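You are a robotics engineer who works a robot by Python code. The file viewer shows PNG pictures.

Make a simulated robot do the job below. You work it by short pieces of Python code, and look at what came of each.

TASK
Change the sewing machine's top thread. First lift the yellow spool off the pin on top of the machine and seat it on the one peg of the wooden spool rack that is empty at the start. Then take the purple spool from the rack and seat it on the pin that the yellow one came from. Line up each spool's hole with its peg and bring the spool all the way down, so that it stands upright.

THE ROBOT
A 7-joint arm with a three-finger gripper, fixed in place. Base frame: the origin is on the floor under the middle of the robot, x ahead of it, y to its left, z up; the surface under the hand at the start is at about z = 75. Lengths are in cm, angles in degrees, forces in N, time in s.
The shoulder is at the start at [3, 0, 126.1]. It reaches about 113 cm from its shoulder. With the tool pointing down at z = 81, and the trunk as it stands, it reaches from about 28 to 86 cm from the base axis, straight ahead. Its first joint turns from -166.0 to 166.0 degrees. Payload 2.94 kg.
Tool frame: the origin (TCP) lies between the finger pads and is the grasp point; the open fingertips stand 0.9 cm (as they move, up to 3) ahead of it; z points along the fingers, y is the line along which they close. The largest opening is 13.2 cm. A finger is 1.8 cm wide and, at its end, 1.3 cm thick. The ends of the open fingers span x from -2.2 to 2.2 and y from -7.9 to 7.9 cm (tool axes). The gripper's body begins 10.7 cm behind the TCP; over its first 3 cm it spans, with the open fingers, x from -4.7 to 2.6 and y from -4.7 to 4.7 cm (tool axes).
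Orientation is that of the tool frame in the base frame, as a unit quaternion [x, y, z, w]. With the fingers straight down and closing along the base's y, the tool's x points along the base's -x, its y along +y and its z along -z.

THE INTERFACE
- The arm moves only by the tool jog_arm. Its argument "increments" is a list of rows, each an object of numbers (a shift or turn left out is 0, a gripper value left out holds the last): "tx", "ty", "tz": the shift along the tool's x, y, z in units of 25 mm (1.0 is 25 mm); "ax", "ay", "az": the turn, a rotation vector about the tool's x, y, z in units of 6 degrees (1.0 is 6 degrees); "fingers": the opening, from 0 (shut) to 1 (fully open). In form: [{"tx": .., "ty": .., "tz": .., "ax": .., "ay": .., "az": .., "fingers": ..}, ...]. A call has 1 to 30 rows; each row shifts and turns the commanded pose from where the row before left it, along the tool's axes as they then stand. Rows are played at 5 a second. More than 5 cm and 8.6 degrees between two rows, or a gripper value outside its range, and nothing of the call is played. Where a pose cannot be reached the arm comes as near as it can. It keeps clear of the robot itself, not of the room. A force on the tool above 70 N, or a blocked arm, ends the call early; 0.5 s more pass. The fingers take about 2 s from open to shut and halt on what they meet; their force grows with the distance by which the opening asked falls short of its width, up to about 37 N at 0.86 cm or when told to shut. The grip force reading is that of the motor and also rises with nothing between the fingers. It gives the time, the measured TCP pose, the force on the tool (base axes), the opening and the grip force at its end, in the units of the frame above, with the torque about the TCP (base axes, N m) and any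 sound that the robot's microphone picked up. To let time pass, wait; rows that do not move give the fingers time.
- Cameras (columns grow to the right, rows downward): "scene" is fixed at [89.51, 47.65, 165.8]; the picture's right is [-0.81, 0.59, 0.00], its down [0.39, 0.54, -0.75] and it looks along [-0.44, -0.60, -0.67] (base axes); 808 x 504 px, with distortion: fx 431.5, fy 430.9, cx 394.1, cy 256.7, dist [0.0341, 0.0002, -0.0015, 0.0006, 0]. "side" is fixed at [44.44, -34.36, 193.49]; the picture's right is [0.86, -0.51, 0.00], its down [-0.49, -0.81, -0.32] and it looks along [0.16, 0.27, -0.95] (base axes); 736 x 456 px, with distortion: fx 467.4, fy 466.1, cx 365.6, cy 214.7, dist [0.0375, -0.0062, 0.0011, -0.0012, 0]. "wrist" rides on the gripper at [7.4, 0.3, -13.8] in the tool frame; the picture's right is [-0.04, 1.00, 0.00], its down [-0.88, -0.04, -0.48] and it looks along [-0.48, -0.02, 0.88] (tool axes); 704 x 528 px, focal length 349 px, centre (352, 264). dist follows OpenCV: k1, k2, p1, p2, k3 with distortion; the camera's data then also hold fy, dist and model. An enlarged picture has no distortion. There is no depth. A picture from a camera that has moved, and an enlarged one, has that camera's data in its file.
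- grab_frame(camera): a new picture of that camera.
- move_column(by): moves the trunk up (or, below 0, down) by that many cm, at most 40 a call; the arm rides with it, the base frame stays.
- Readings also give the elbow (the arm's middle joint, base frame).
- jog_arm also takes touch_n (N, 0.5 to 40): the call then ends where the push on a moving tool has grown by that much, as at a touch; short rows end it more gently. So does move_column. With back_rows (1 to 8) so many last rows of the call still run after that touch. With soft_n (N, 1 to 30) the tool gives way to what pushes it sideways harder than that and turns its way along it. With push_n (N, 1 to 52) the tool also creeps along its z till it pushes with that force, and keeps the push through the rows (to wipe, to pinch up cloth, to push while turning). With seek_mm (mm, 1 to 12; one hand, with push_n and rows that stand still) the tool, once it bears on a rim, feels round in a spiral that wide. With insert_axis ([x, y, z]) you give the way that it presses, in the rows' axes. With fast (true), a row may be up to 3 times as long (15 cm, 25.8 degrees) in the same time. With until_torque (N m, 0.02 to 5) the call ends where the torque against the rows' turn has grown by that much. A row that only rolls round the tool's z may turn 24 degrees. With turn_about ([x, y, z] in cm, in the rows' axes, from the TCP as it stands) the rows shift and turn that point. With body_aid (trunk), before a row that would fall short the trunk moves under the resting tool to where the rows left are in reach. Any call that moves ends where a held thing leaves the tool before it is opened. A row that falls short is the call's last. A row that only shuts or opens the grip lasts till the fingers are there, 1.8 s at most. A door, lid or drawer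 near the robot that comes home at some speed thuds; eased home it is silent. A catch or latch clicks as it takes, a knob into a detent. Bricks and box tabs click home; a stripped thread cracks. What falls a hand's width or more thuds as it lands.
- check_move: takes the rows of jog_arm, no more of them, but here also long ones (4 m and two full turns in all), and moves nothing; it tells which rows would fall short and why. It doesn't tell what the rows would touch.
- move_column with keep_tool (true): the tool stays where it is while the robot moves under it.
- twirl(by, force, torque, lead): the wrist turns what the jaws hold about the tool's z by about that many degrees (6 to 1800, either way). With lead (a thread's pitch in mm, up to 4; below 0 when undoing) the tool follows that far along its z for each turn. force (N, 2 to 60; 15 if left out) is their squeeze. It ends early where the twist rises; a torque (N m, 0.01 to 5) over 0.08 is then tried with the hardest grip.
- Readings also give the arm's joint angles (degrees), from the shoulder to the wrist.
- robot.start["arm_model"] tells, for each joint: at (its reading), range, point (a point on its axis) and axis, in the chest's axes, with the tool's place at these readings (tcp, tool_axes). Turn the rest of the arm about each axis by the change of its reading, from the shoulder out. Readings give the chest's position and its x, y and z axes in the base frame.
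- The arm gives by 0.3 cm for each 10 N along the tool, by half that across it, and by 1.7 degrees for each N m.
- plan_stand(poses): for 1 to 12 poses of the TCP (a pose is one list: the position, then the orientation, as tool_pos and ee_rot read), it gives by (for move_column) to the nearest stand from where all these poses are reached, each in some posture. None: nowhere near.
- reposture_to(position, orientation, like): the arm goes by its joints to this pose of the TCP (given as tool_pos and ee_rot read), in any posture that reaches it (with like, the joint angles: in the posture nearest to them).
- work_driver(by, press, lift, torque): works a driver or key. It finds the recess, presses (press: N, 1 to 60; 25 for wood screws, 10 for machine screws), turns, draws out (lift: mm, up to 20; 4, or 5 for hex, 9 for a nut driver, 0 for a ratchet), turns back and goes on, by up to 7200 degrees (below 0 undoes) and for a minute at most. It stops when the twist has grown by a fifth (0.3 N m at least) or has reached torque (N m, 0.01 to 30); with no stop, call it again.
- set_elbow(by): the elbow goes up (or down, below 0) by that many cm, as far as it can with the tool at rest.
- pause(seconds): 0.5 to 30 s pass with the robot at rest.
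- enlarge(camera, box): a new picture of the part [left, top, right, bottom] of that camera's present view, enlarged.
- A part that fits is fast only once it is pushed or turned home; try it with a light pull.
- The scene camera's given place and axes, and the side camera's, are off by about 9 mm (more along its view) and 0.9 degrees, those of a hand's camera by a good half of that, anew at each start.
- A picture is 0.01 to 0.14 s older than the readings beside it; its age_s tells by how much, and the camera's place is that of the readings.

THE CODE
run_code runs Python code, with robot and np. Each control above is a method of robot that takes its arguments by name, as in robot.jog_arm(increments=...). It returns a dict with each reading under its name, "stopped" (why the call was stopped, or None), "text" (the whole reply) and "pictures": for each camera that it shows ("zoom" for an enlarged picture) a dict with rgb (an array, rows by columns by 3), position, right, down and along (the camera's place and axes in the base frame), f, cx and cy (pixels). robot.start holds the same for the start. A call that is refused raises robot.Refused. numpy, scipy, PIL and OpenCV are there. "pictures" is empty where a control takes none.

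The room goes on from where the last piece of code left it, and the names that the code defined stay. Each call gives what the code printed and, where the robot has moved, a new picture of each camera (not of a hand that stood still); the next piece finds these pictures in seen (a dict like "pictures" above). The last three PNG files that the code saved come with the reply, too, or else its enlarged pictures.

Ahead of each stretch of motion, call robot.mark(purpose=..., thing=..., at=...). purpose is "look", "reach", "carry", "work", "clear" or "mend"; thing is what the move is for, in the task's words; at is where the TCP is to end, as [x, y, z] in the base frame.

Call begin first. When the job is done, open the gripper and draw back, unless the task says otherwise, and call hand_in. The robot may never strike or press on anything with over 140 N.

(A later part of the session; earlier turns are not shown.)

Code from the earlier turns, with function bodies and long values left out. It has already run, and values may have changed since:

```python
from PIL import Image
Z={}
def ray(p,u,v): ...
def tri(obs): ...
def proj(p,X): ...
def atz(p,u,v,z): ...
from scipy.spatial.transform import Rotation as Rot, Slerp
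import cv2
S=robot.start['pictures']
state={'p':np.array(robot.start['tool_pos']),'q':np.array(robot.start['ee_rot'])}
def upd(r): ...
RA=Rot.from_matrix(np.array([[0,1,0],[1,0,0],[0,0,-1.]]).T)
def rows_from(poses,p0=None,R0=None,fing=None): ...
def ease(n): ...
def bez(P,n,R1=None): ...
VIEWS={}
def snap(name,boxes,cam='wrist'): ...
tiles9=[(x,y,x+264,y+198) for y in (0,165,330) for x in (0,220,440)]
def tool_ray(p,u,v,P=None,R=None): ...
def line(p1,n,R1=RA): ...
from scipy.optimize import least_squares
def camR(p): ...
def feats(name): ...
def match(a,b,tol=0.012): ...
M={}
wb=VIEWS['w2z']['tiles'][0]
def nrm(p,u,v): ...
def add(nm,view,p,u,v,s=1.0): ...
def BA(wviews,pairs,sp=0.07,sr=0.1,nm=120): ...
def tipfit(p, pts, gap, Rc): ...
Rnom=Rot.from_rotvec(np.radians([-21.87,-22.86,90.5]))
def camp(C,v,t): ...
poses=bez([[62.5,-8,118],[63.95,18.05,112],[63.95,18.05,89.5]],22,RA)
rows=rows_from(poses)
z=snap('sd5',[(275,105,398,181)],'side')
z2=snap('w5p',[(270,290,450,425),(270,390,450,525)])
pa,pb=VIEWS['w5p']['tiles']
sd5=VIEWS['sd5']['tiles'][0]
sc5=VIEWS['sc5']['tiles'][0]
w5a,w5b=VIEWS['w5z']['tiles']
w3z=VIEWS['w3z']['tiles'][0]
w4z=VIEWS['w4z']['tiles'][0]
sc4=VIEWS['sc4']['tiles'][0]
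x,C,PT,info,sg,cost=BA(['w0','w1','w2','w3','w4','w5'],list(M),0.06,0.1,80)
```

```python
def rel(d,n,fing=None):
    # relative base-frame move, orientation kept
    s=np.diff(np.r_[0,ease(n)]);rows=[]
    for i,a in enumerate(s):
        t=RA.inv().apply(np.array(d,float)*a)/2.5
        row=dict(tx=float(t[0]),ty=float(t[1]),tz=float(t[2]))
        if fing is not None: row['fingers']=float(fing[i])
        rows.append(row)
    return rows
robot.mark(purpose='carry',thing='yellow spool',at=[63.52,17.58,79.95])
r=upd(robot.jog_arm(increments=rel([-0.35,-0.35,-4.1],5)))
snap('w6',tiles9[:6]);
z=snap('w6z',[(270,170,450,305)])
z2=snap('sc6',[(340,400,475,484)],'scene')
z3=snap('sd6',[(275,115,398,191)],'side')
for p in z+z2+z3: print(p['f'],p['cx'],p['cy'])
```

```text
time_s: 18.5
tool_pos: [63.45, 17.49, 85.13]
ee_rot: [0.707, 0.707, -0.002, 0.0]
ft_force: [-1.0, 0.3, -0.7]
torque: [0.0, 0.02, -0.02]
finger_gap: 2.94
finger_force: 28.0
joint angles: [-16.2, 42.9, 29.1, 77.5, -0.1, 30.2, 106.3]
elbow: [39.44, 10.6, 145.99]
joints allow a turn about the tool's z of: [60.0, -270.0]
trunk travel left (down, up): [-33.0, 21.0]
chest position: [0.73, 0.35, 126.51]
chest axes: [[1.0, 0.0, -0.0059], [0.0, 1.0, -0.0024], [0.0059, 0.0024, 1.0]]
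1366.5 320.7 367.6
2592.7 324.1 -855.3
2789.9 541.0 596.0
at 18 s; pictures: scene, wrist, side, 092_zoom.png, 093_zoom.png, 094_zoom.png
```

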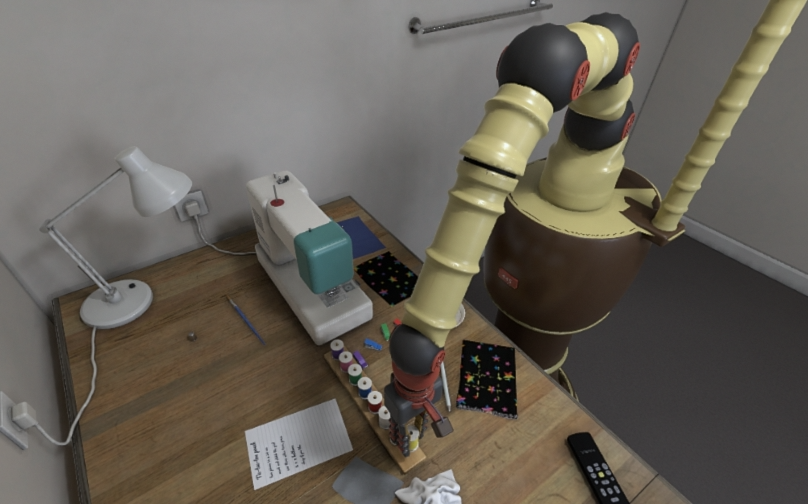

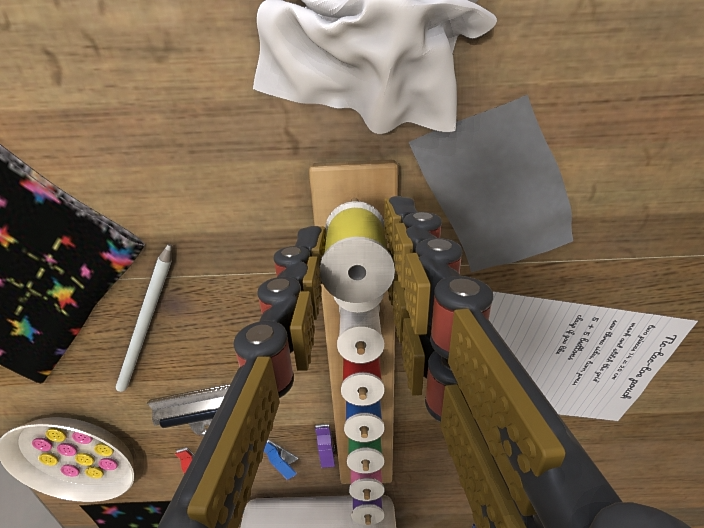

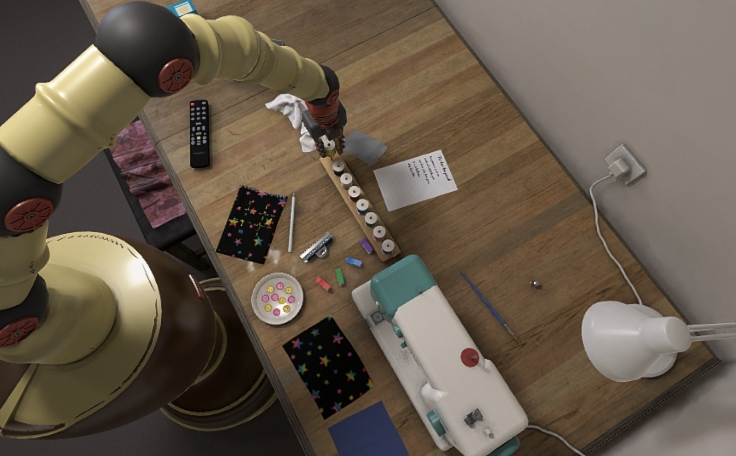

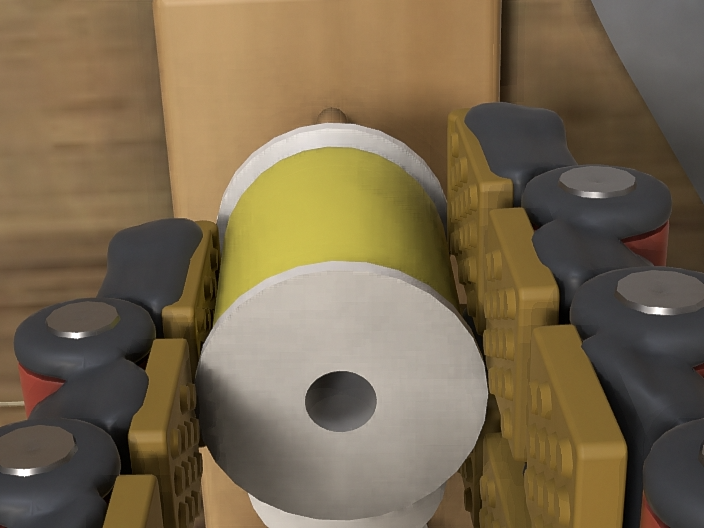

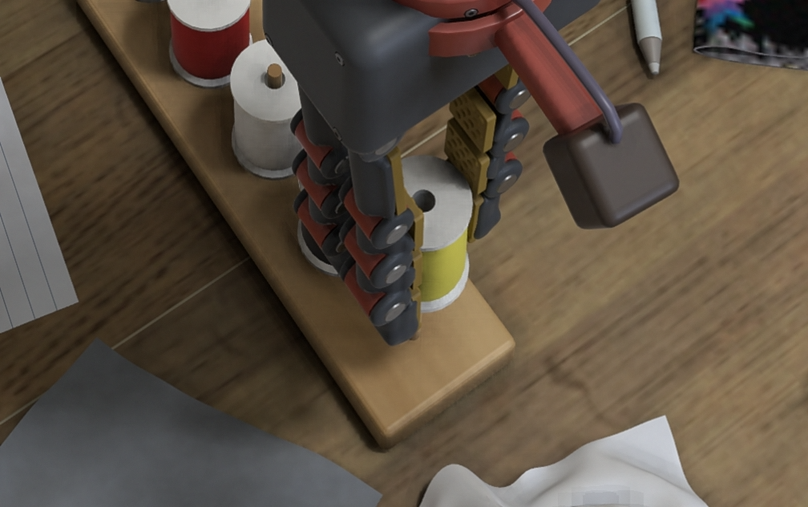

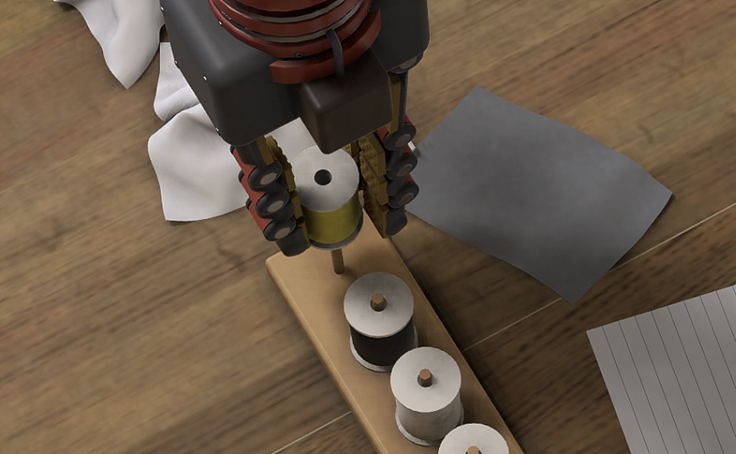

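```python
from scipy.ndimage import map_coordinates, gaussian_filter
def circ(c,ax,r,h,ang):
    ex=np.array([1.,0,0]);ex=ex-ax*(ax@ex);ex/=np.linalg.norm(ex);ey=np.cross(ax,ex)
    return c+ax*h+r*(np.outer(np.cos(ang),ex)+np.outer(np.sin(ang),ey))
RcT=(Rnom*Rot.from_rotvec(np.radians(x[3:6]))).as_matrix()   # camera axes in tool
camT=np.array([7.25,0.09,-13.68])
def pj(t,P):
    c=(P-camT)@RcT;return c[:,:2]/c[:,2:]*t['f']+[t['cx'],t['cy']]
DIM=dict(R=1.53,rh=0.375,Rt=1.39,H=4.06,t=0.22)
def curves(D):
    d=np.radians
    return [('top',D['R'],0,d(np.r_[np.linspace(115,245,30),np.linspace(60,100,8),np.linspace(-100,-60,8)])),
            ('hole',D['rh'],0,d(np.linspace(0,350,24))),
            ('toplow',D['R'],D['t'],d(np.linspace(-50,50,24))),
            ('thr',D['Rt'],D['H']-D['t'],d(np.linspace(-55,55,24))),
            ('bot',D['R'],D['H'],d(np.linspace(-55,55,24)))]
def fit_spool(t,x0,D=DIM,free=False,name=None,skip=()):
    img=gaussian_filter(t['rgb'].astype(float),(0.8,0.8,0));xx=np.array(x0,float);D=dict(D)
    keys=['rh','Rt','H','t'] if free else []
    xx=np.r_[xx,[D[k] for k in keys]]
    def model(xx):
        DD=dict(D,**dict(zip(keys,xx[5:])));ax=np.array([np.tan(np.radians(xx[3])),np.tan(np.radians(xx[4])),1]);ax/=np.linalg.norm(ax)
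        U=[];N=[]
        for nm,r,h,ang in curves(DD):
            if nm in skip: continue
            u=pj(t,circ(xx[:3],ax,r,h,ang));u2=pj(t,circ(xx[:3],ax,r,h,ang+1e-3));tg=u2-u;tg/=np.linalg.norm(tg,axis=1)[:,None]
            U.append(u);N.append(np.c_[-tg[:,1],tg[:,0]])
        return np.vstack(U),np.vstack(N),ax,DD
    for rng_ in (7,5,3,2.5):
        U,N,ax,DD=model(xx);s=np.arange(-rng_,rng_+.01,.25)
        Q=U[:,None]+N[:,None]*s[None,:,None]
        v=np.stack([map_coordinates(img[...,c],[Q[...,1],Q[...,0]],order=1,mode='nearest') for c in range(3)],-1)
        g=np.linalg.norm(v[:,4:]-v[:,:-4],axis=-1);k=g.argmax(1);E=U+N*s[2:-2][k][:,None];wt=np.clip(g.max(1)/10,0,1)
        def res(y):
            r=((model(y)[0]-E)*N).sum(1)*wt
            return np.r_[r,(y[3:5]-x0[3:5])*(20 if free else 0.0)]
        sol=least_squares(res,xx,loss='soft_l1',f_scale=0.7);xx=sol.x
    U,N,ax,DD=model(xx)
    if name:
        im=cv2.resize(t['rgb'].astype(np.uint8),None,fx=2,fy=2)
        for u in U: cv2.circle(im,tuple(int(round(a)) for a in (u+.5)*2-.5),2,(255,0,0),-1)
        Image.fromarray(im[100:,300:1100]).save(name)
    return xx[:5],xx[:3]+ax*DD['H'],DD,np.median(abs(sol.fun))
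def init_from_hole(t,u,v,depth=14.37):
    return camT+RcT@(np.r_[nrm(t,u,v),1]*depth)
w6z=VIEWS['w6z']['tiles'][0]
o=fit_spool(w3z,np.r_[init_from_hole(w3z,342.5,364),0,0],free=True,name='f3.png',skip=('hole',));print('w3',o);DIM=o[2]
for nm,t,uv,tl in (('w3',w3z,(342.5,364),(0,0)),('w4',w4z,(342.5,402.5),(.5,0)),('w5',w5a,(307,431.5),(2.5,-.5)),('w6',w6z,(341,401),(2.5,-.5))):
    o=fit_spool(t,np.r_[init_from_hole(t,*uv),tl],DIM,name='f6.png' if nm=='w6' else None,skip=('hole',) if nm=='w3' else ());print(nm,o[0],o[1],o[3])
```

```text
w3 (array([ 0.163,  0.094, -1.294,  0.003,  0.197]), array([0.163, 0.107, 2.706]), {'R': 1.53, 'rh': np.float64(-221.14679383674942), 'Rt': np.float64(1.342373359437717), 'H': np.float64(4.000437642198783), 't': np.float64(0.1814199585990008)}, np.float64(0.2512294557812256))
w3 [ 0.163  0.092 -1.294 -0.002  0.287] [0.163 0.112 2.707] 0.2437689348107177
w4 [ 0.171  0.094 -1.308  0.255  0.216] [0.189 0.109 2.692] 0.2766360639470934
w5 [ 0.206  0.077 -1.333  2.306  0.047] [0.367 0.08  2.664] 0.25482977054751427
w6 [ 0.204  0.078 -1.332  2.258 -0.014] [0.362 0.077 2.666] 0.28553698521819787
at 18 s; pictures: f3.png, f6.png
```

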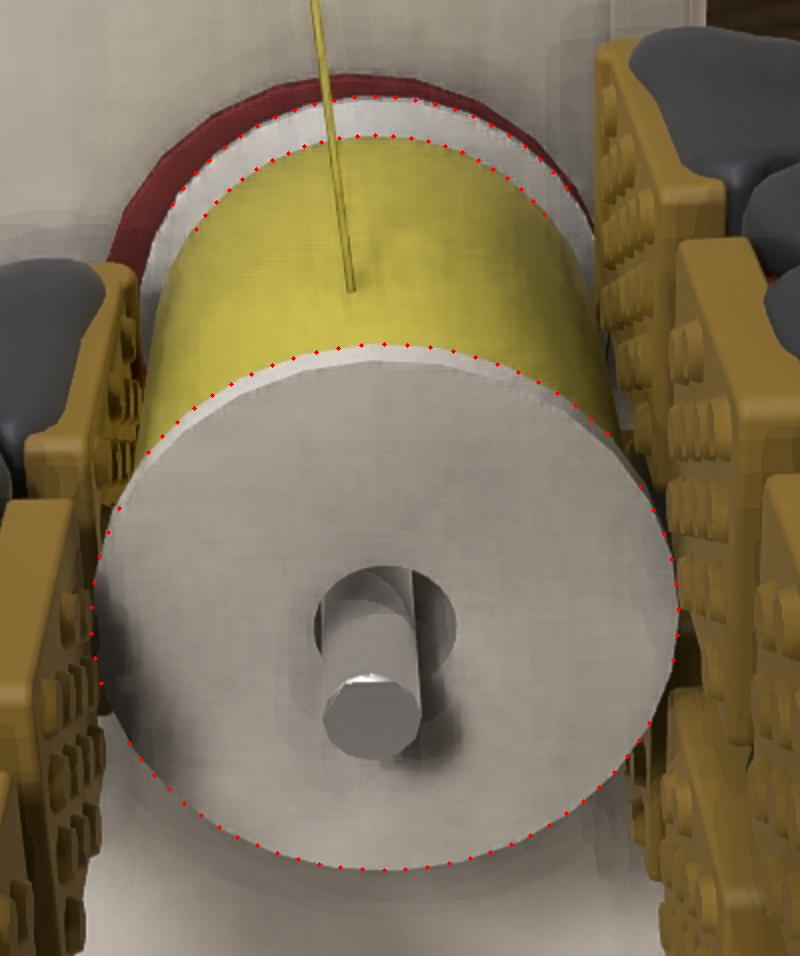

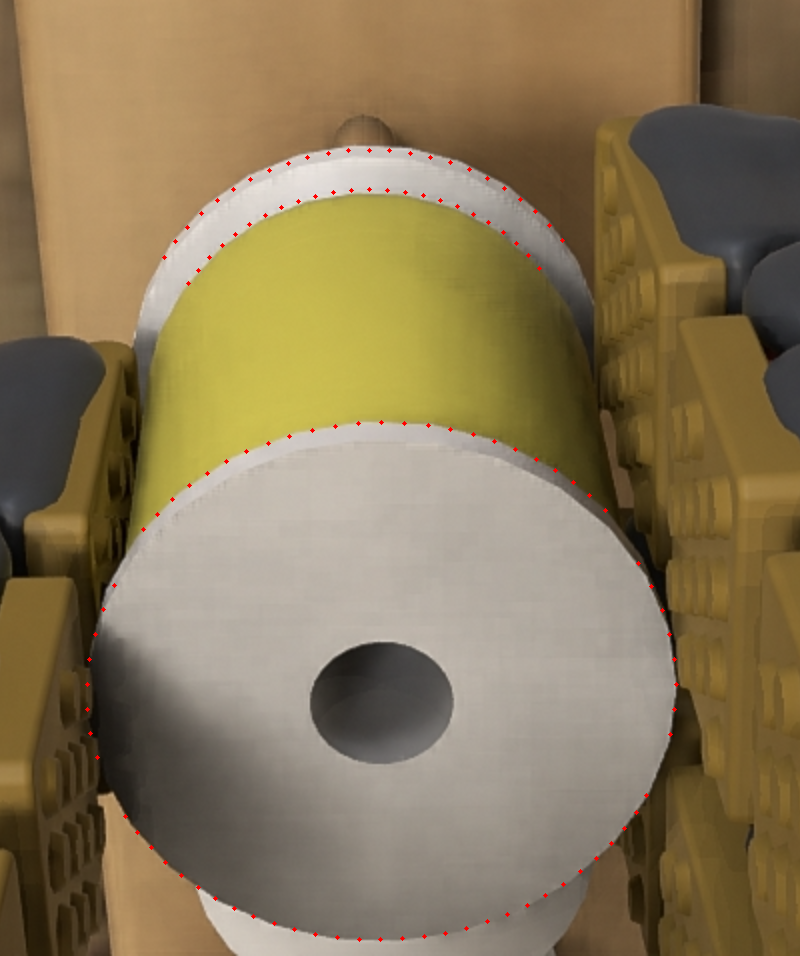

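```python
DIM['rh']=0.375
o=fit_spool(w4z,np.r_[init_from_hole(w4z,342.5,402.5),0.1,0.1],dict(DIM,H=4.2,t=0.25),free=True,name='f4.png');print('w4',o);DIM=o[2]
SP={}
for nm,t,uv,tl in (('w4',w4z,(342.5,402.5),(.5,0)),('w5',w5a,(307,431.5),(2.0,-.5)),('w6',w6z,(341,401),(2.0,-.5))):
    o=fit_spool(t,np.r_[init_from_hole(t,*uv),tl],DIM,name='f6.png' if nm=='w6' else None);print(nm,o[0],o[1],o[3]);SP[nm]=o
sc6=VIEWS['sc6']['tiles'][0];sd6=VIEWS['sd6']['tiles'][0]
add('hole6','w6',w6z,341,401);add('hole6','sd',sd6,322.5,177);add('hole6','sc',sc6,424.5,201,1.5)
add('base7','w6',w6z,332,123,2)
for a,b in (('w0','w6'),('w5','w6')):
    M[a,b]=match(a,b);print(a,b,len(M[a,b]))
x,C,PT,info,sg,cost=BA(['w0','w1','w2','w3','w4','w5','w6'],list(M),0.06,0.1,80)
print(cost);print(x.reshape(-1,6));print({k:round(float(v),2) for k,v in info.items()})
for k in ('peg0','peg6','peg7','base7','hole4','hole5','hole6','pin','pinb'): print(k,PT[k])
def tool2world(v,Pt):
    o,Rm=C[v];return o+Rm@(RcT.T@(np.array(Pt)-camT))
for v in ('w4','w5','w6'):
    a,b=tool2world(v,SP[v][0][:3]),tool2world(v,SP[v][1]);print(v,'top',a,'bottom',b,'tilt',np.degrees((b-a)[:2]/4.2))
```

```text
w4 (array([ 0.155,  0.095, -1.286,  0.114,  0.139]), array([0.163, 0.105, 2.824]), {'R': 1.53, 'rh': np.float64(0.3723409312072086), 'Rt': np.float64(1.3111146032866878), 'H': np.float64(4.11028777972677), 't': np.float64(0.19455751142622194)}, np.float64(0.2485300060680674))
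w4 [ 0.155  0.094 -1.286  0.118  0.217] [0.163 0.11  2.824] 0.24444703071588925
w5 [ 0.189  0.078 -1.31   2.099 -0.032] [0.34  0.076 2.798] 0.25010702991505646
w6 [ 0.186  0.078 -1.307  2.112 -0.028] [0.338 0.076 2.801] 0.2569274406629444
w0 w6 294
w5 w6 1203
208.24883402204665
[[-0.261  0.014  0.055  0.08   0.393  0.107]
 [ 0.216  0.283  0.105  0.308 -0.541 -1.384]
 [-0.206 -0.238 -0.896 -0.207 -0.338 -0.398]
 [ 0.002 -0.008  0.037  0.046 -0.048  0.002]
 [ 0.007 -0.004 -0.078 -0.015 -0.016  0.061]
 [-0.038 -0.046  0.086 -0.034  0.037  0.01 ]
 [-0.004  0.028  0.06  -0.042  0.003 -0.03 ]
 [ 0.014  0.04  -0.056  0.048 -0.027  0.06 ]
 [-0.001 -0.029 -0.061  0.045 -0.004 -0.042]
 [ 0.023  0.013  0.01   0.05   0.019 -0.054]]
{'peg0': 0.99, 'peg1': 1.3, 'peg2': 0.4, 'peg3': 1.34, 'peg4': 1.08, 'peg5': 0.95, 'peg6': 0.67, 'peg7': 0.74, 'pap1': 0.48, 'pap2': 0.8, 'pin': 0.42, 'ytop': 0.38, 'post': 0.63, 'wind': 0.57, 'brush': 0.79, 'base7': 0.95, 'hole5': 0.26, 'hole4': 0.2, 'pinb': 0.55, 'hole6': 0.22, ('w1', 'w2'): 0.16, ('w0', 'w1'): 0.22, ('w0', 'w2'): 0.26, ('w0', 'w5'): 0.22, ('w1', 'w3'): 0.13, ('w2', 'w4'): 0.18, ('w3', 'w4'): 0.17, ('w0', 'w4'): 0.24, ('w0', 'w6'): 0.23, ('w5', 'w6'): 0.2}
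peg0 [ 63.616 -11.678  81.548]
peg6 [63.618 13.596 81.679]
peg7 [63.628 17.868 81.574]
base7 [63.613 17.805 76.965]
hole4 [ 61.704 -41.991 117.122]
hole5 [63.972 18.217 90.433]
hole6 [63.577 17.837 86.275]
pin [ 61.594 -42.002 108.981]
pinb [ 61.614 -41.952 104.121]
w4 top [ 61.698 -41.876 117.329] bottom [ 61.73  -41.885 113.219] tilt [ 0.447 -0.13 ]
w5 top [63.964 18.237 90.47 ] bottom [63.953 18.392 86.363] tilt [-0.155  2.113]
w6 top [63.57  17.892 86.377] bottom [63.565 18.037 82.269] tilt [-0.067  1.976]
at 18 s; pictures: f4.png, f6.png
```

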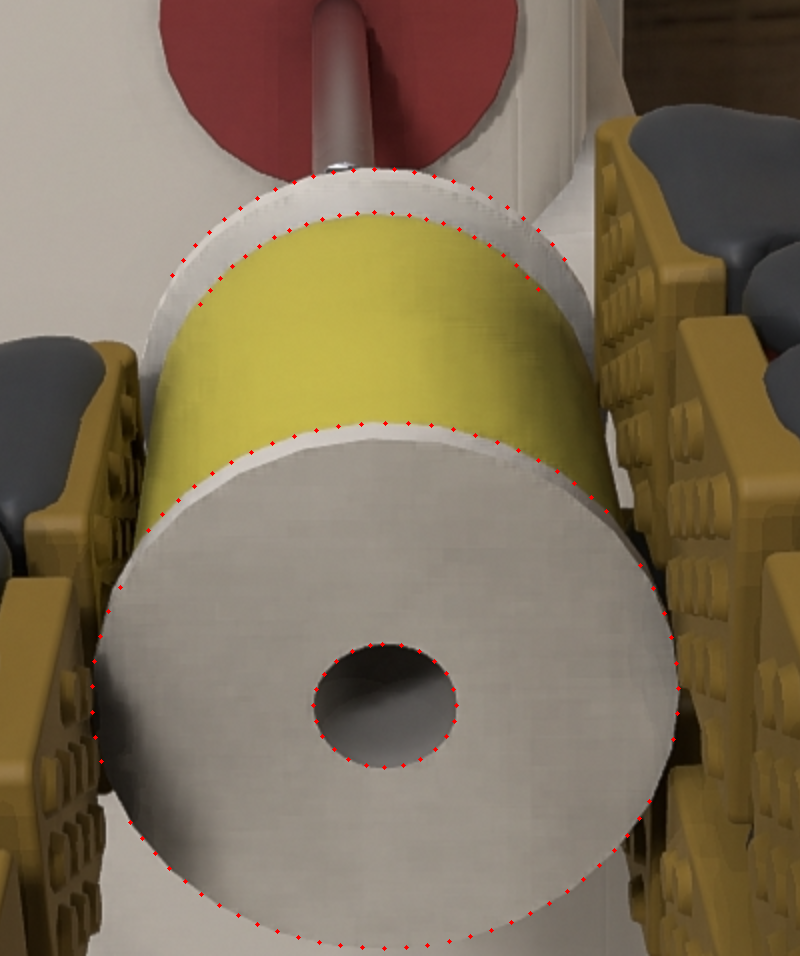

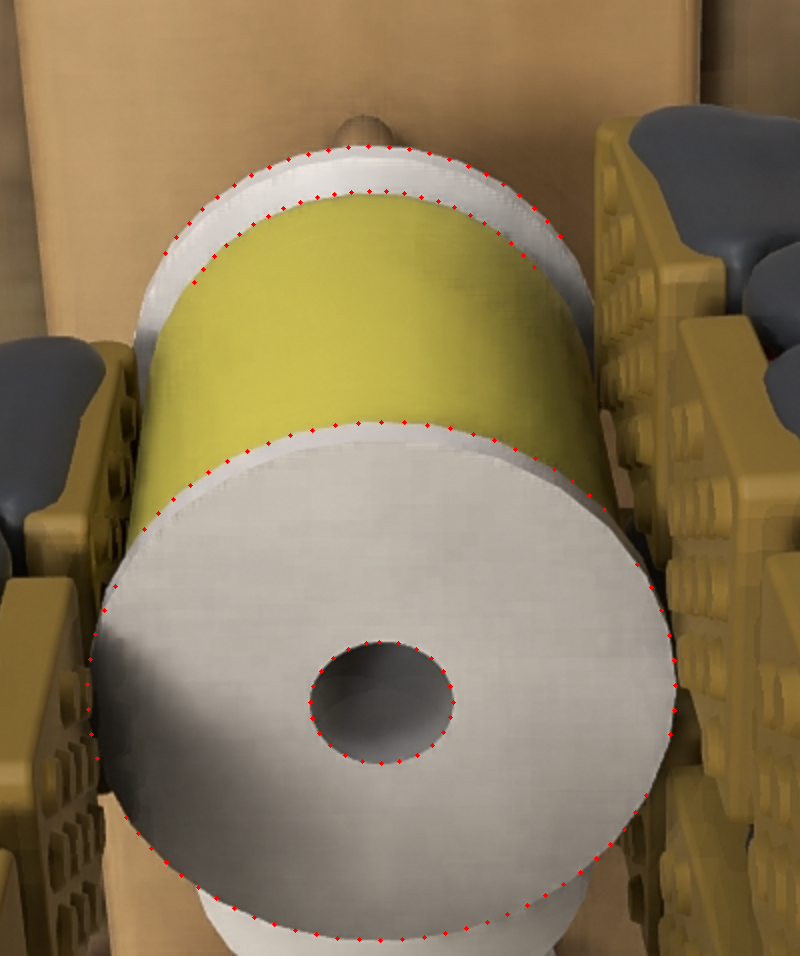

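```python
robot.mark(purpose='carry',thing='yellow spool',at=[63.5,17.45,79.8])
tl=np.radians(2.0)
rows=[dict(tx=-0.06/2.5,ty=0.05/2.5,tz=0.05/2.5,ay=-2.0/6)]
for d in (0.2,0.25,0.3,0.3,0.4,0.5,0.5,0.5,0.5,0.5,0.4,0.3,0.25,0.2,0.15,0.15,0.15,0.1):
    rows.append(dict(tx=d*np.sin(tl)/2.5,tz=d*np.cos(tl)/2.5))
r=upd(robot.jog_arm(increments=rows,touch_n=5));print(r['stopped'])
z=snap('w7z',[(270,180,450,315)])
z2=snap('sc7',[(340,400,475,484)],'scene')
z3=snap('sd7',[(275,115,398,191)],'side')
```

```text
time_s: 22.5
tool_pos: [63.56, 17.35, 80.16]
ee_rot: [0.707, 0.707, -0.013, 0.012]
ft_force: [-0.2, -0.4, 1.4]
torque: [0.0, -0.03, 0.02]
finger_gap: 2.94
finger_force: 27.3
joint angles: [-16.9, 48.7, 29.6, 73.5, -4.2, 28.6, 110.7]
elbow: [40.77, 11.75, 142.0]
joints allow a turn about the tool's z of: [60.0, -280.0]
trunk travel left (down, up): [-33.0, 21.0]
chest position: [0.74, 0.36, 126.51]
chest axes: [[1.0, 0.0, -0.0059], [0.0, 1.0, -0.0025], [0.0059, 0.0025, 1.0]]
stopped in row 18: the force on the tool changed by as much as was asked; the commanded pose now lies on the row's line, as far along as the tool got
stopped in row 18: the force on the tool changed by as much as was asked; the commanded pose now lies on the row's line, as far along as the tool got
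at 23 s; pictures: scene, wrist, side, 097_zoom.png, 098_zoom.png, 099_zoom.png
```

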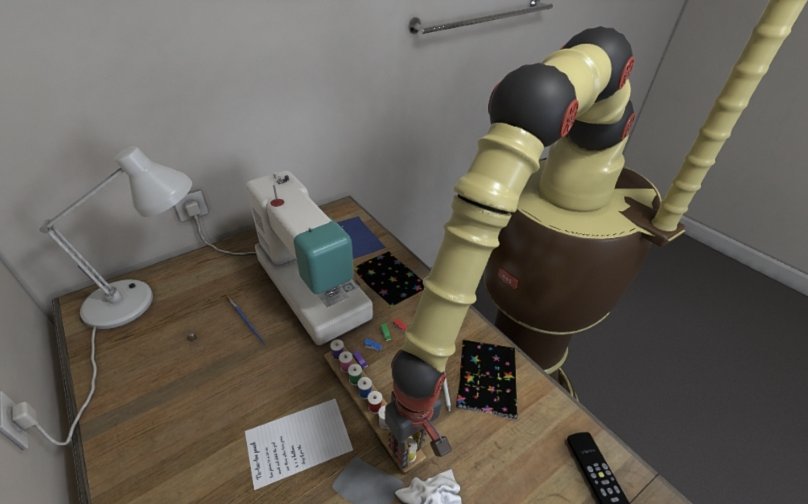

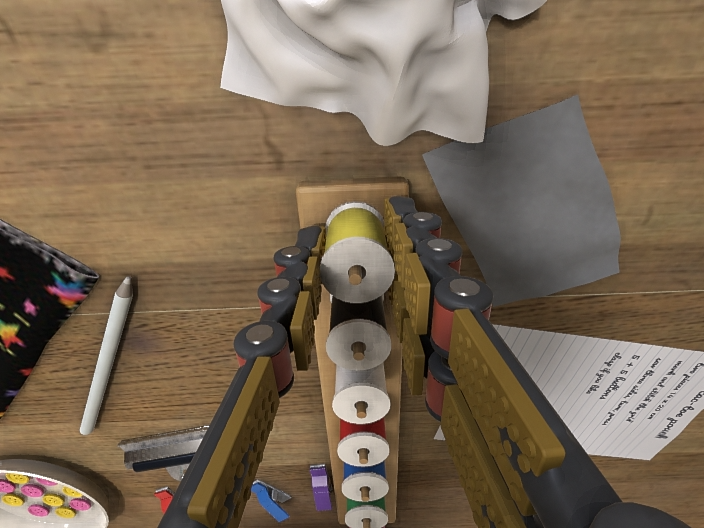

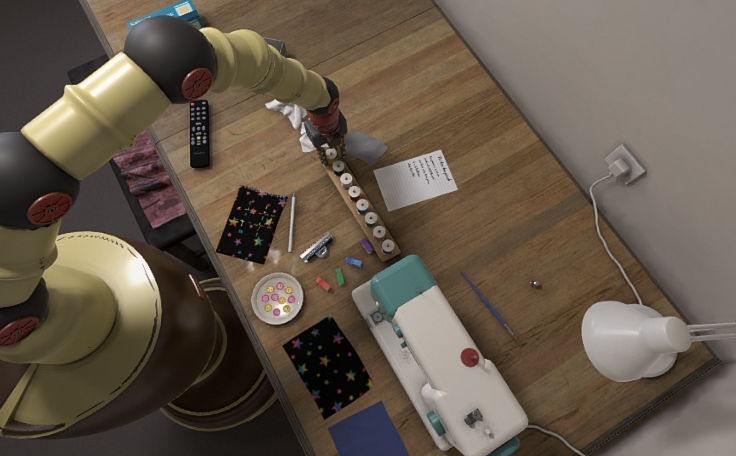

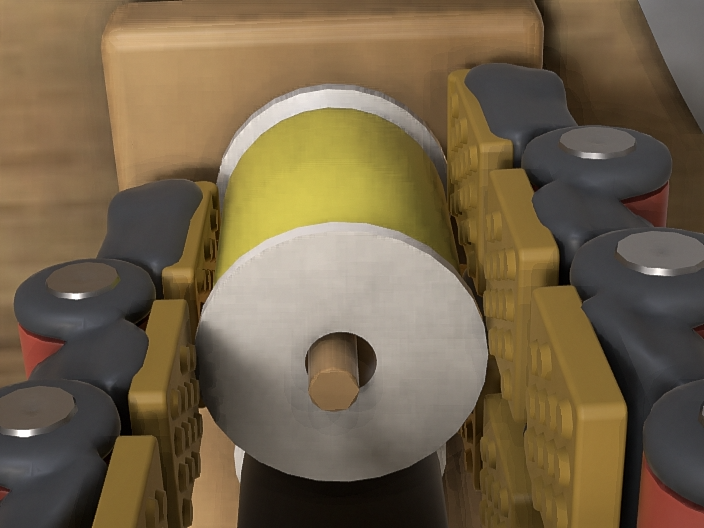

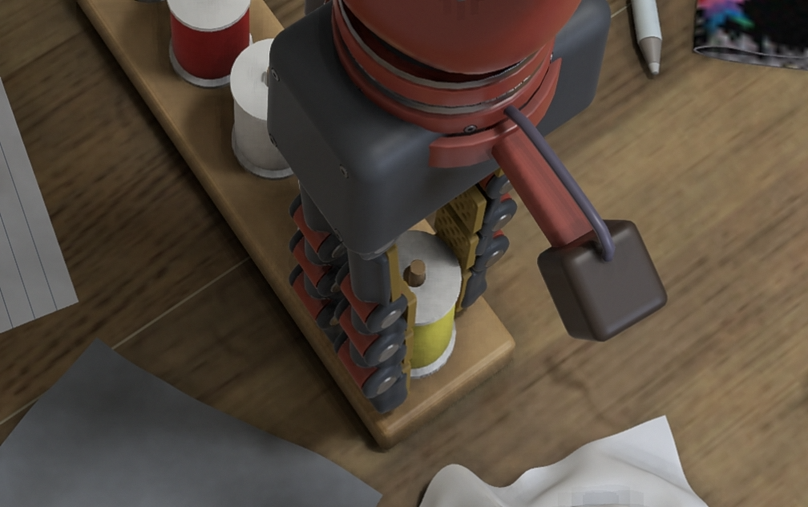

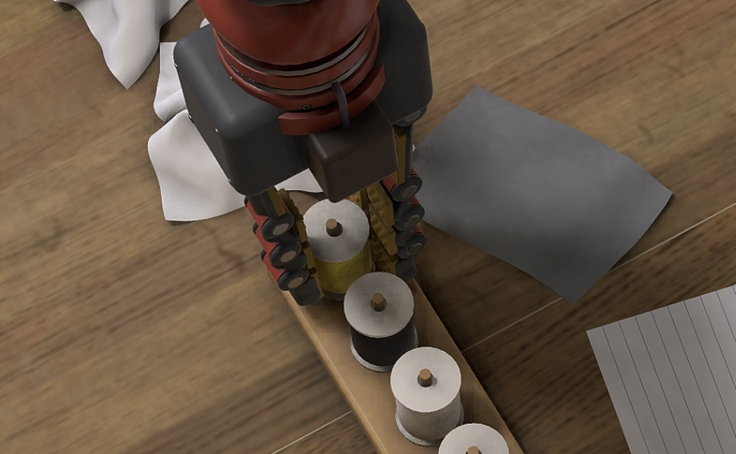

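```python
sdt=camp(C,'sd',VIEWS['sd0']['tiles'][1])
for zz in (102,103.5,105): print(zz,atz(sdt,400,403,zz),atz(sdt,470,364,zz),atz(sdt,560,405,zz))
scm=camp(C,'sc',Z['sc_mach']);w0c=camp(C,'w0',S['wrist'])
print(tri([(scm,424,338),(w0c,147,178)]),tri([(scm,511,295),(w0c,128,110)]))
im=scm['rgb'].astype(np.uint8).copy()
im2=cv2.resize(S['wrist']['rgb'].astype(np.uint8)[60:240,0:240],None,fx=3,fy=3)
for yy,col in ((-19.5,(255,0,0)),(-18,(0,0,255))):
    for xx in (53,62.5):
        for zz in np.arange(89,105,1.):
            cv2.circle(im,tuple(int(a) for a in proj(scm,[xx,yy,zz])),1,col,-1)
            cv2.circle(im2,tuple(int(a) for a in (proj(w0c,[xx,yy,zz])-[0,60])*3),2,col,-1)
Image.fromarray(im).save('a.png');Image.fromarray(im2).save('b.png')
print(robot.enlarge(camera='scene',box=[340,290,520,480])['text'])
```

```text
102 [ 59.751 -19.732 102.   ] [ 62.501 -19.79  102.   ] [ 64.363 -22.529 102.   ]
103.5 [ 59.499 -19.968 103.5  ] [ 62.205 -20.025 103.5  ] [ 64.036 -22.72  103.5  ]
105 [ 59.247 -20.205 105.   ] [ 61.908 -20.261 105.   ] [ 63.709 -22.912 105.   ]
(array([ 63.412, -19.736,  91.976]), [0.31, 0.31]) (array([ 53.276, -20.381,  91.053]), [0.22, 0.22])
2.68 times; it has an f, cx and cy of its own
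at 23 s; pictures: a.png, b.png
```

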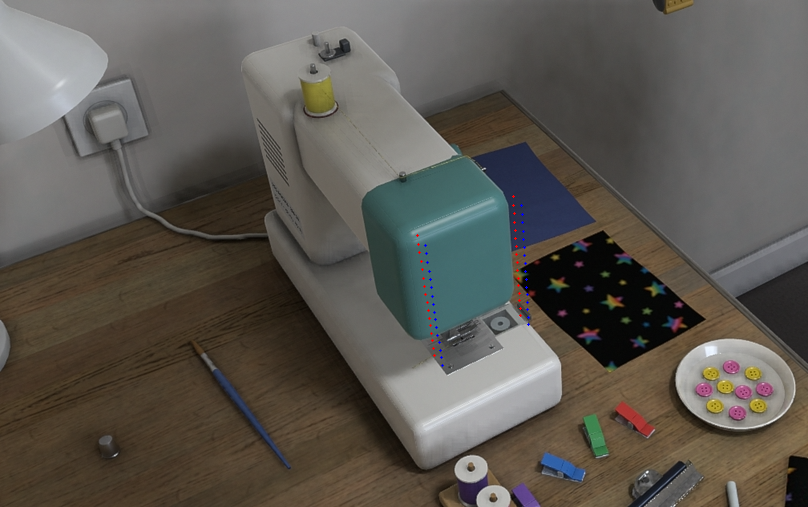

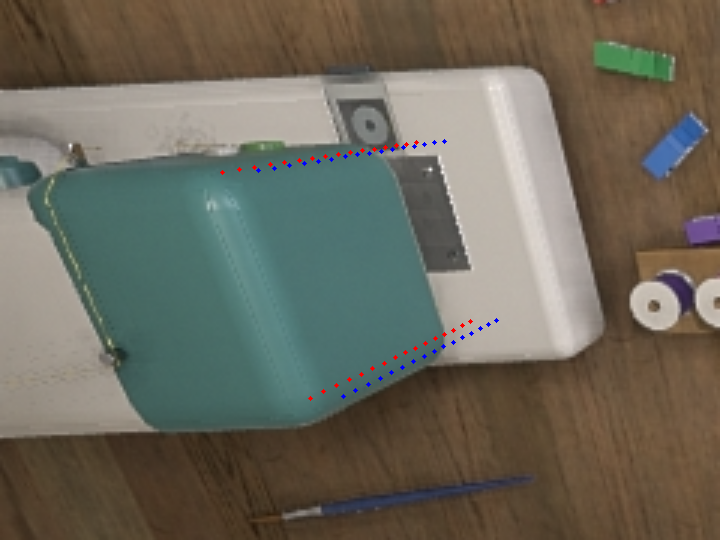

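```python
robot.mark(purpose='clear',thing='yellow spool',at=[63.56,17.4,84.2])
Rn=Rot.from_quat(state['q'])
rows=[dict(fingers=4.8/13.2)]+rows_from([(state['p']+[0,0,d],Rn) for d in (0.6,2.0,4.0)])
p_up=state['p']+[0,0,4.0]
keep=state['p'].copy();state['p']=p_up
poses=bez([[63.56,17.0,90],[63.56,-11.9,91],[63.56,-11.9,84.3]],12,RA)
rows2=rows_from(poses);state['p']=keep
print(np.array([p for p,_ in poses]).round(1))
print(robot.check_move(increments=rows+rows2)['text'])
r=upd(robot.jog_arm(increments=rows))
robot.mark(purpose='reach',thing='purple spool',at=[63.56,-11.9,80.1])
r=upd(robot.jog_arm(increments=rows_from(poses)))
snap('w8',tiles9[:6]);
z=snap('w8z',[(270,170,450,305)])
z2=snap('sc8',[(270,230,470,400)],'scene')
z3=snap('sd8',[(275,115,398,191)],'side')
```

```text
[[ 63.6  17.1  84.9]
 [ 63.6  15.7  86.3]
 [ 63.6  12.9  87.5]
 [ 63.6   9.5  88.3]
 [ 63.6   6.1  88.7]
 [ 63.6   2.6  88.9]
 [ 63.6  -0.8  88.9]
 [ 63.6  -4.3  88.6]
 [ 63.6  -7.7  87.8]
 [ 63.6 -10.5  86.6]
 [ 63.6 -11.8  85.1]
 [ 63.6 -11.9  84.3]]
every row is in reach
time_s: 24.2
tool_pos: [63.53, 17.47, 84.03]
ee_rot: [0.708, 0.706, -0.014, 0.013]
ft_force: [-0.2, -0.1, -0.3]
torque: [-0.02, 0.02, -0.02]
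finger_gap: 4.78
finger_force: 0.0
joint angles: [-16.9, 44.3, 29.3, 76.2, -4.0, 30.6, 110.5]
elbow: [39.44, 11.17, 144.72]
joints allow a turn about the tool's z of: [60.0, -280.0]
trunk travel left (down, up): [-33.0, 21.0]
chest position: [0.68, 0.34, 126.51]
chest axes: [[1.0, 0.0, -0.0054], [0.0, 1.0, -0.0024], [0.0054, 0.0024, 1.0]]
time_s: 27.8
tool_pos: [63.59, -11.87, 84.42]
ee_rot: [0.705, 0.709, 0.0, -0.001]
ft_force: [0.5, 0.1, 0.9]
torque: [-0.05, -0.01, 0.01]
finger_gap: 4.78
finger_force: 0.0
joint angles: [11.2, 42.1, 30.8, 78.2, 0.3, 28.7, 78.4]
elbow: [39.74, -7.44, 145.68]
joints allow a turn about the tool's z of: [90.0, -250.0]
trunk travel left (down, up): [-33.0, 21.0]
chest position: [0.73, -0.03, 126.47]
chest axes: [[1.0, 0.0, -0.0058], [0.0, 1.0, 0.0001], [0.0058, -0.0001, 1.0]]
at 28 s; pictures: scene, wrist, side, 111_zoom.png, 112_zoom.png, 113_zoom.png
```

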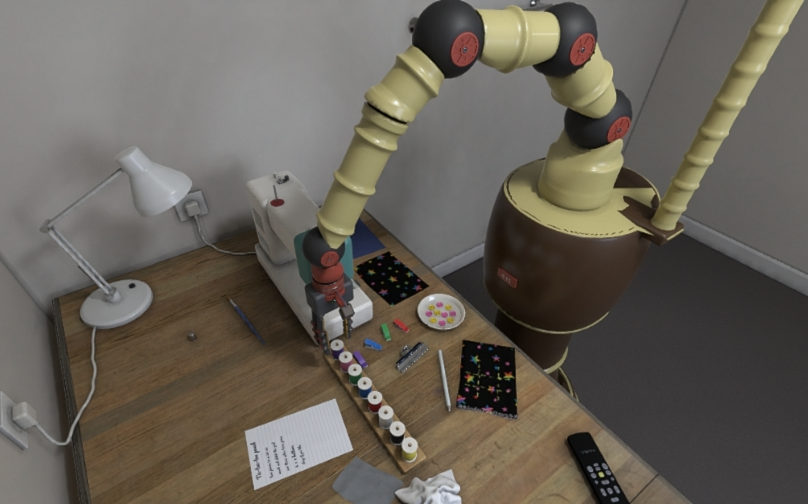

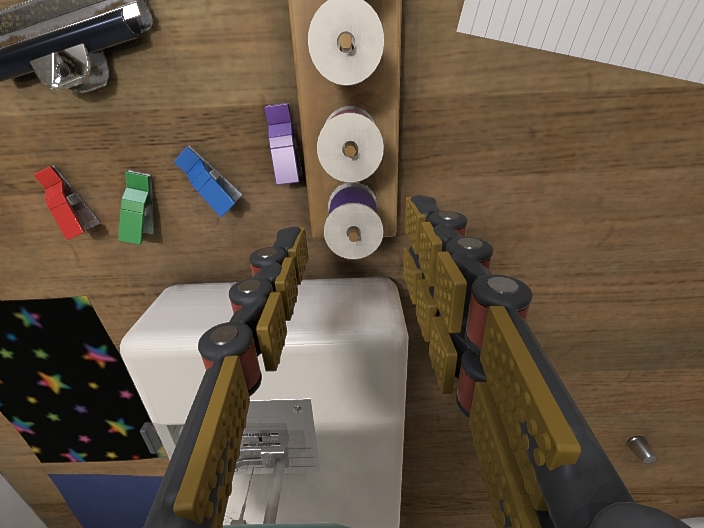

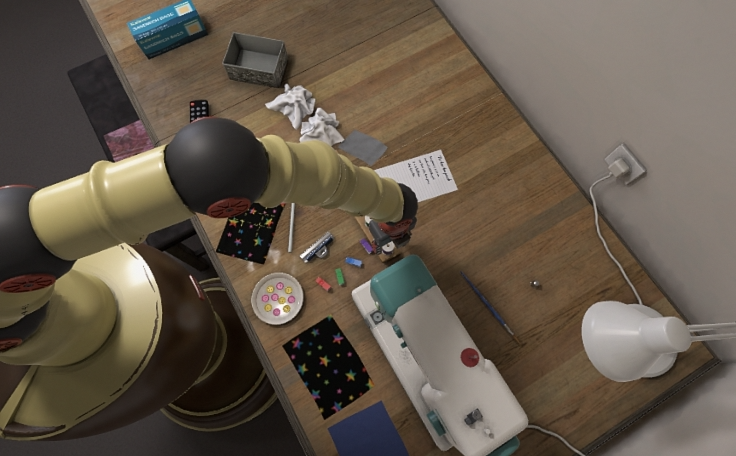

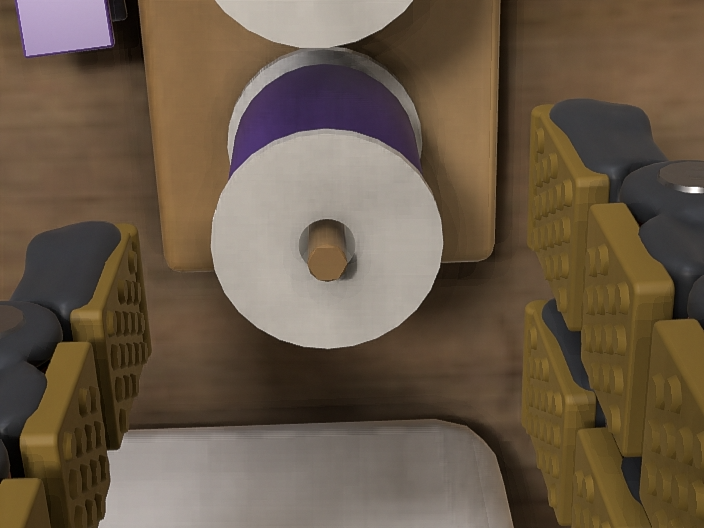

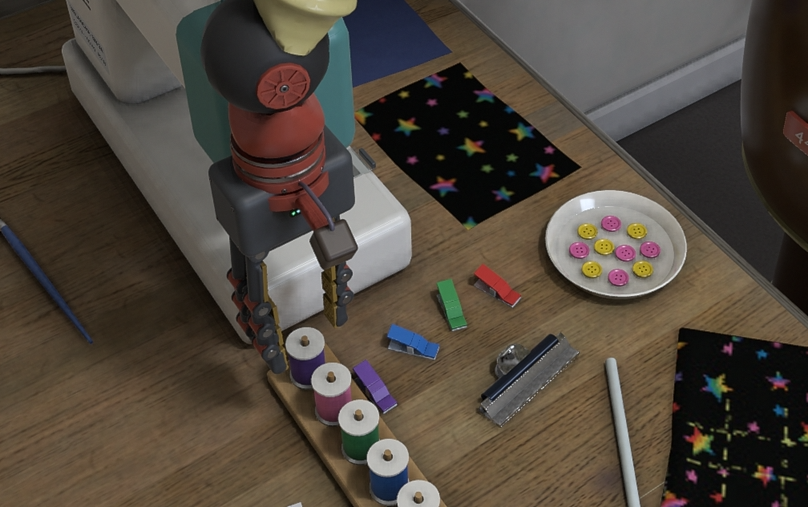

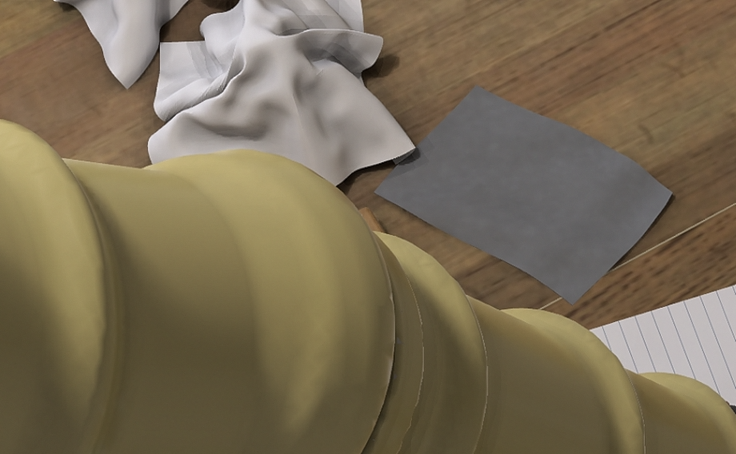

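```python
w8z=VIEWS['w8z']['tiles'][0]
dep=1366.5*3.06/231
o=fit_spool(w8z,np.r_[init_from_hole(w8z,327,245,dep),0,0],DIM,name='f8.png',skip=('hole',));print(o)
o2=fit_spool(wb,np.r_[init_from_hole(wb,345.5,239,1537.3*3.06/266),0,0],DIM,skip=('hole','bot'));print('w2 check',o2[0],o2[1])
print(robot.enlarge(camera='scene',box=[340,400,475,484])['text'])
Image.fromarray(robot.enlarge(camera='scene',box=[340,400,475,484])['pictures']['zoom']['rgb'].astype(np.uint8)).save('y.png')
```

```text
(array([ 0.142, -0.023,  2.935,  0.137,  0.145]), array([ 0.152, -0.012,  7.045]), {'R': 1.53, 'rh': np.float64(0.3723409312072086), 'Rt': np.float64(1.3111146032866878), 'H': np.float64(4.11028777972677), 't': np.float64(0.19455751142622194)}, np.float64(0.25919914045757225))
w2 check [ 0.003  0.207  2.37  -0.124  0.337] [-0.006  0.231  6.48 ]
6.01 times; it has an f, cx and cy of its own
at 28 s; pictures: f8.png, y.png
```

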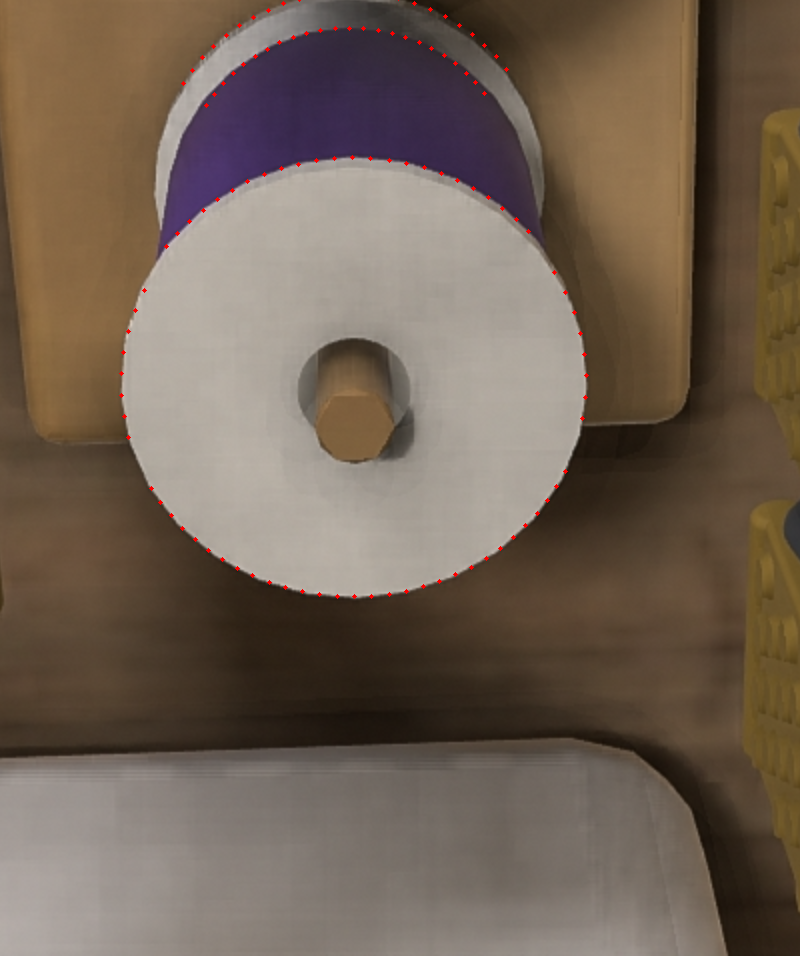

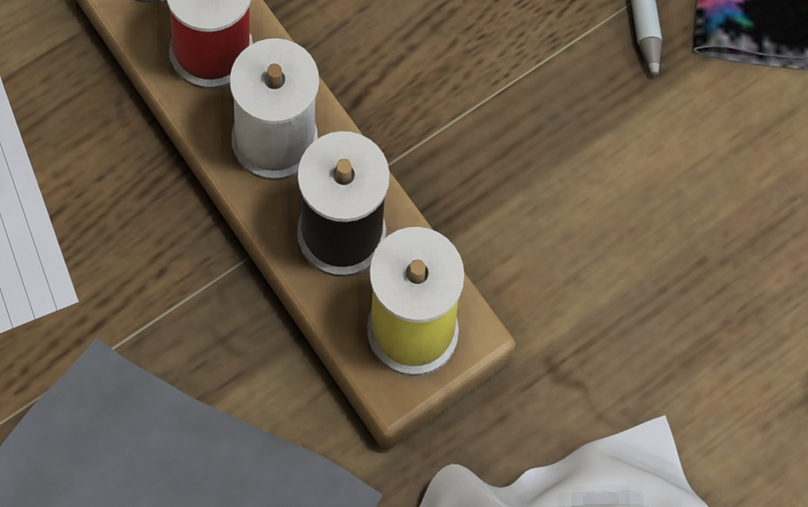

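```python
robot.mark(purpose='reach',thing='purple spool',at=[63.48,-11.76,80.2])
rows=rel([-0.11,0.11,-4.2],5,fing=np.linspace(0.36,0.33,5))+[dict(fingers=2.15/13.2),dict(),dict()]
r=upd(robot.jog_arm(increments=rows))
z=snap('w9z',[(270,180,450,315)]);w9z=z[0]
z2=snap('sc9',[(275,290,410,374)],'scene')
o=fit_spool(w9z,np.r_[init_from_hole(w9z,341,372),0,0],DIM,name='f9.png',skip=('hole',));print(o)
```

```text
time_s: 30.6
tool_pos: [63.52, -11.65, 80.25]
ee_rot: [0.705, 0.709, -0.002, -0.001]
ft_force: [0.8, 0.5, -0.6]
mean force: [0.2, 0.06, 0.0]
torque: [0.0, 0.04, 0.0]
finger_gap: 2.94
finger_force: 27.9
joint angles: [11.0, 46.5, 31.5, 75.6, 0.0, 26.4, 78.8]
elbow: [41.44, -7.44, 142.36]
joints allow a turn about the tool's z of: [90.0, -250.0]
trunk travel left (down, up): [-33.0, 21.0]
chest position: [0.75, -0.04, 126.47]
chest axes: [[1.0, 0.0, -0.006], [0.0, 1.0, 0.0001], [0.006, -0.0001, 1.0]]
(array([ 0.038,  0.08 , -1.181,  0.344,  0.377]), array([0.063, 0.107, 2.93 ]), {'R': 1.53, 'rh': np.float64(0.3723409312072086), 'Rt': np.float64(1.3111146032866878), 'H': np.float64(4.11028777972677), 't': np.float64(0.19455751142622194)}, np.float64(0.28426014844329706))
at 31 s; pictures: scene, wrist, side, f9.png
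```

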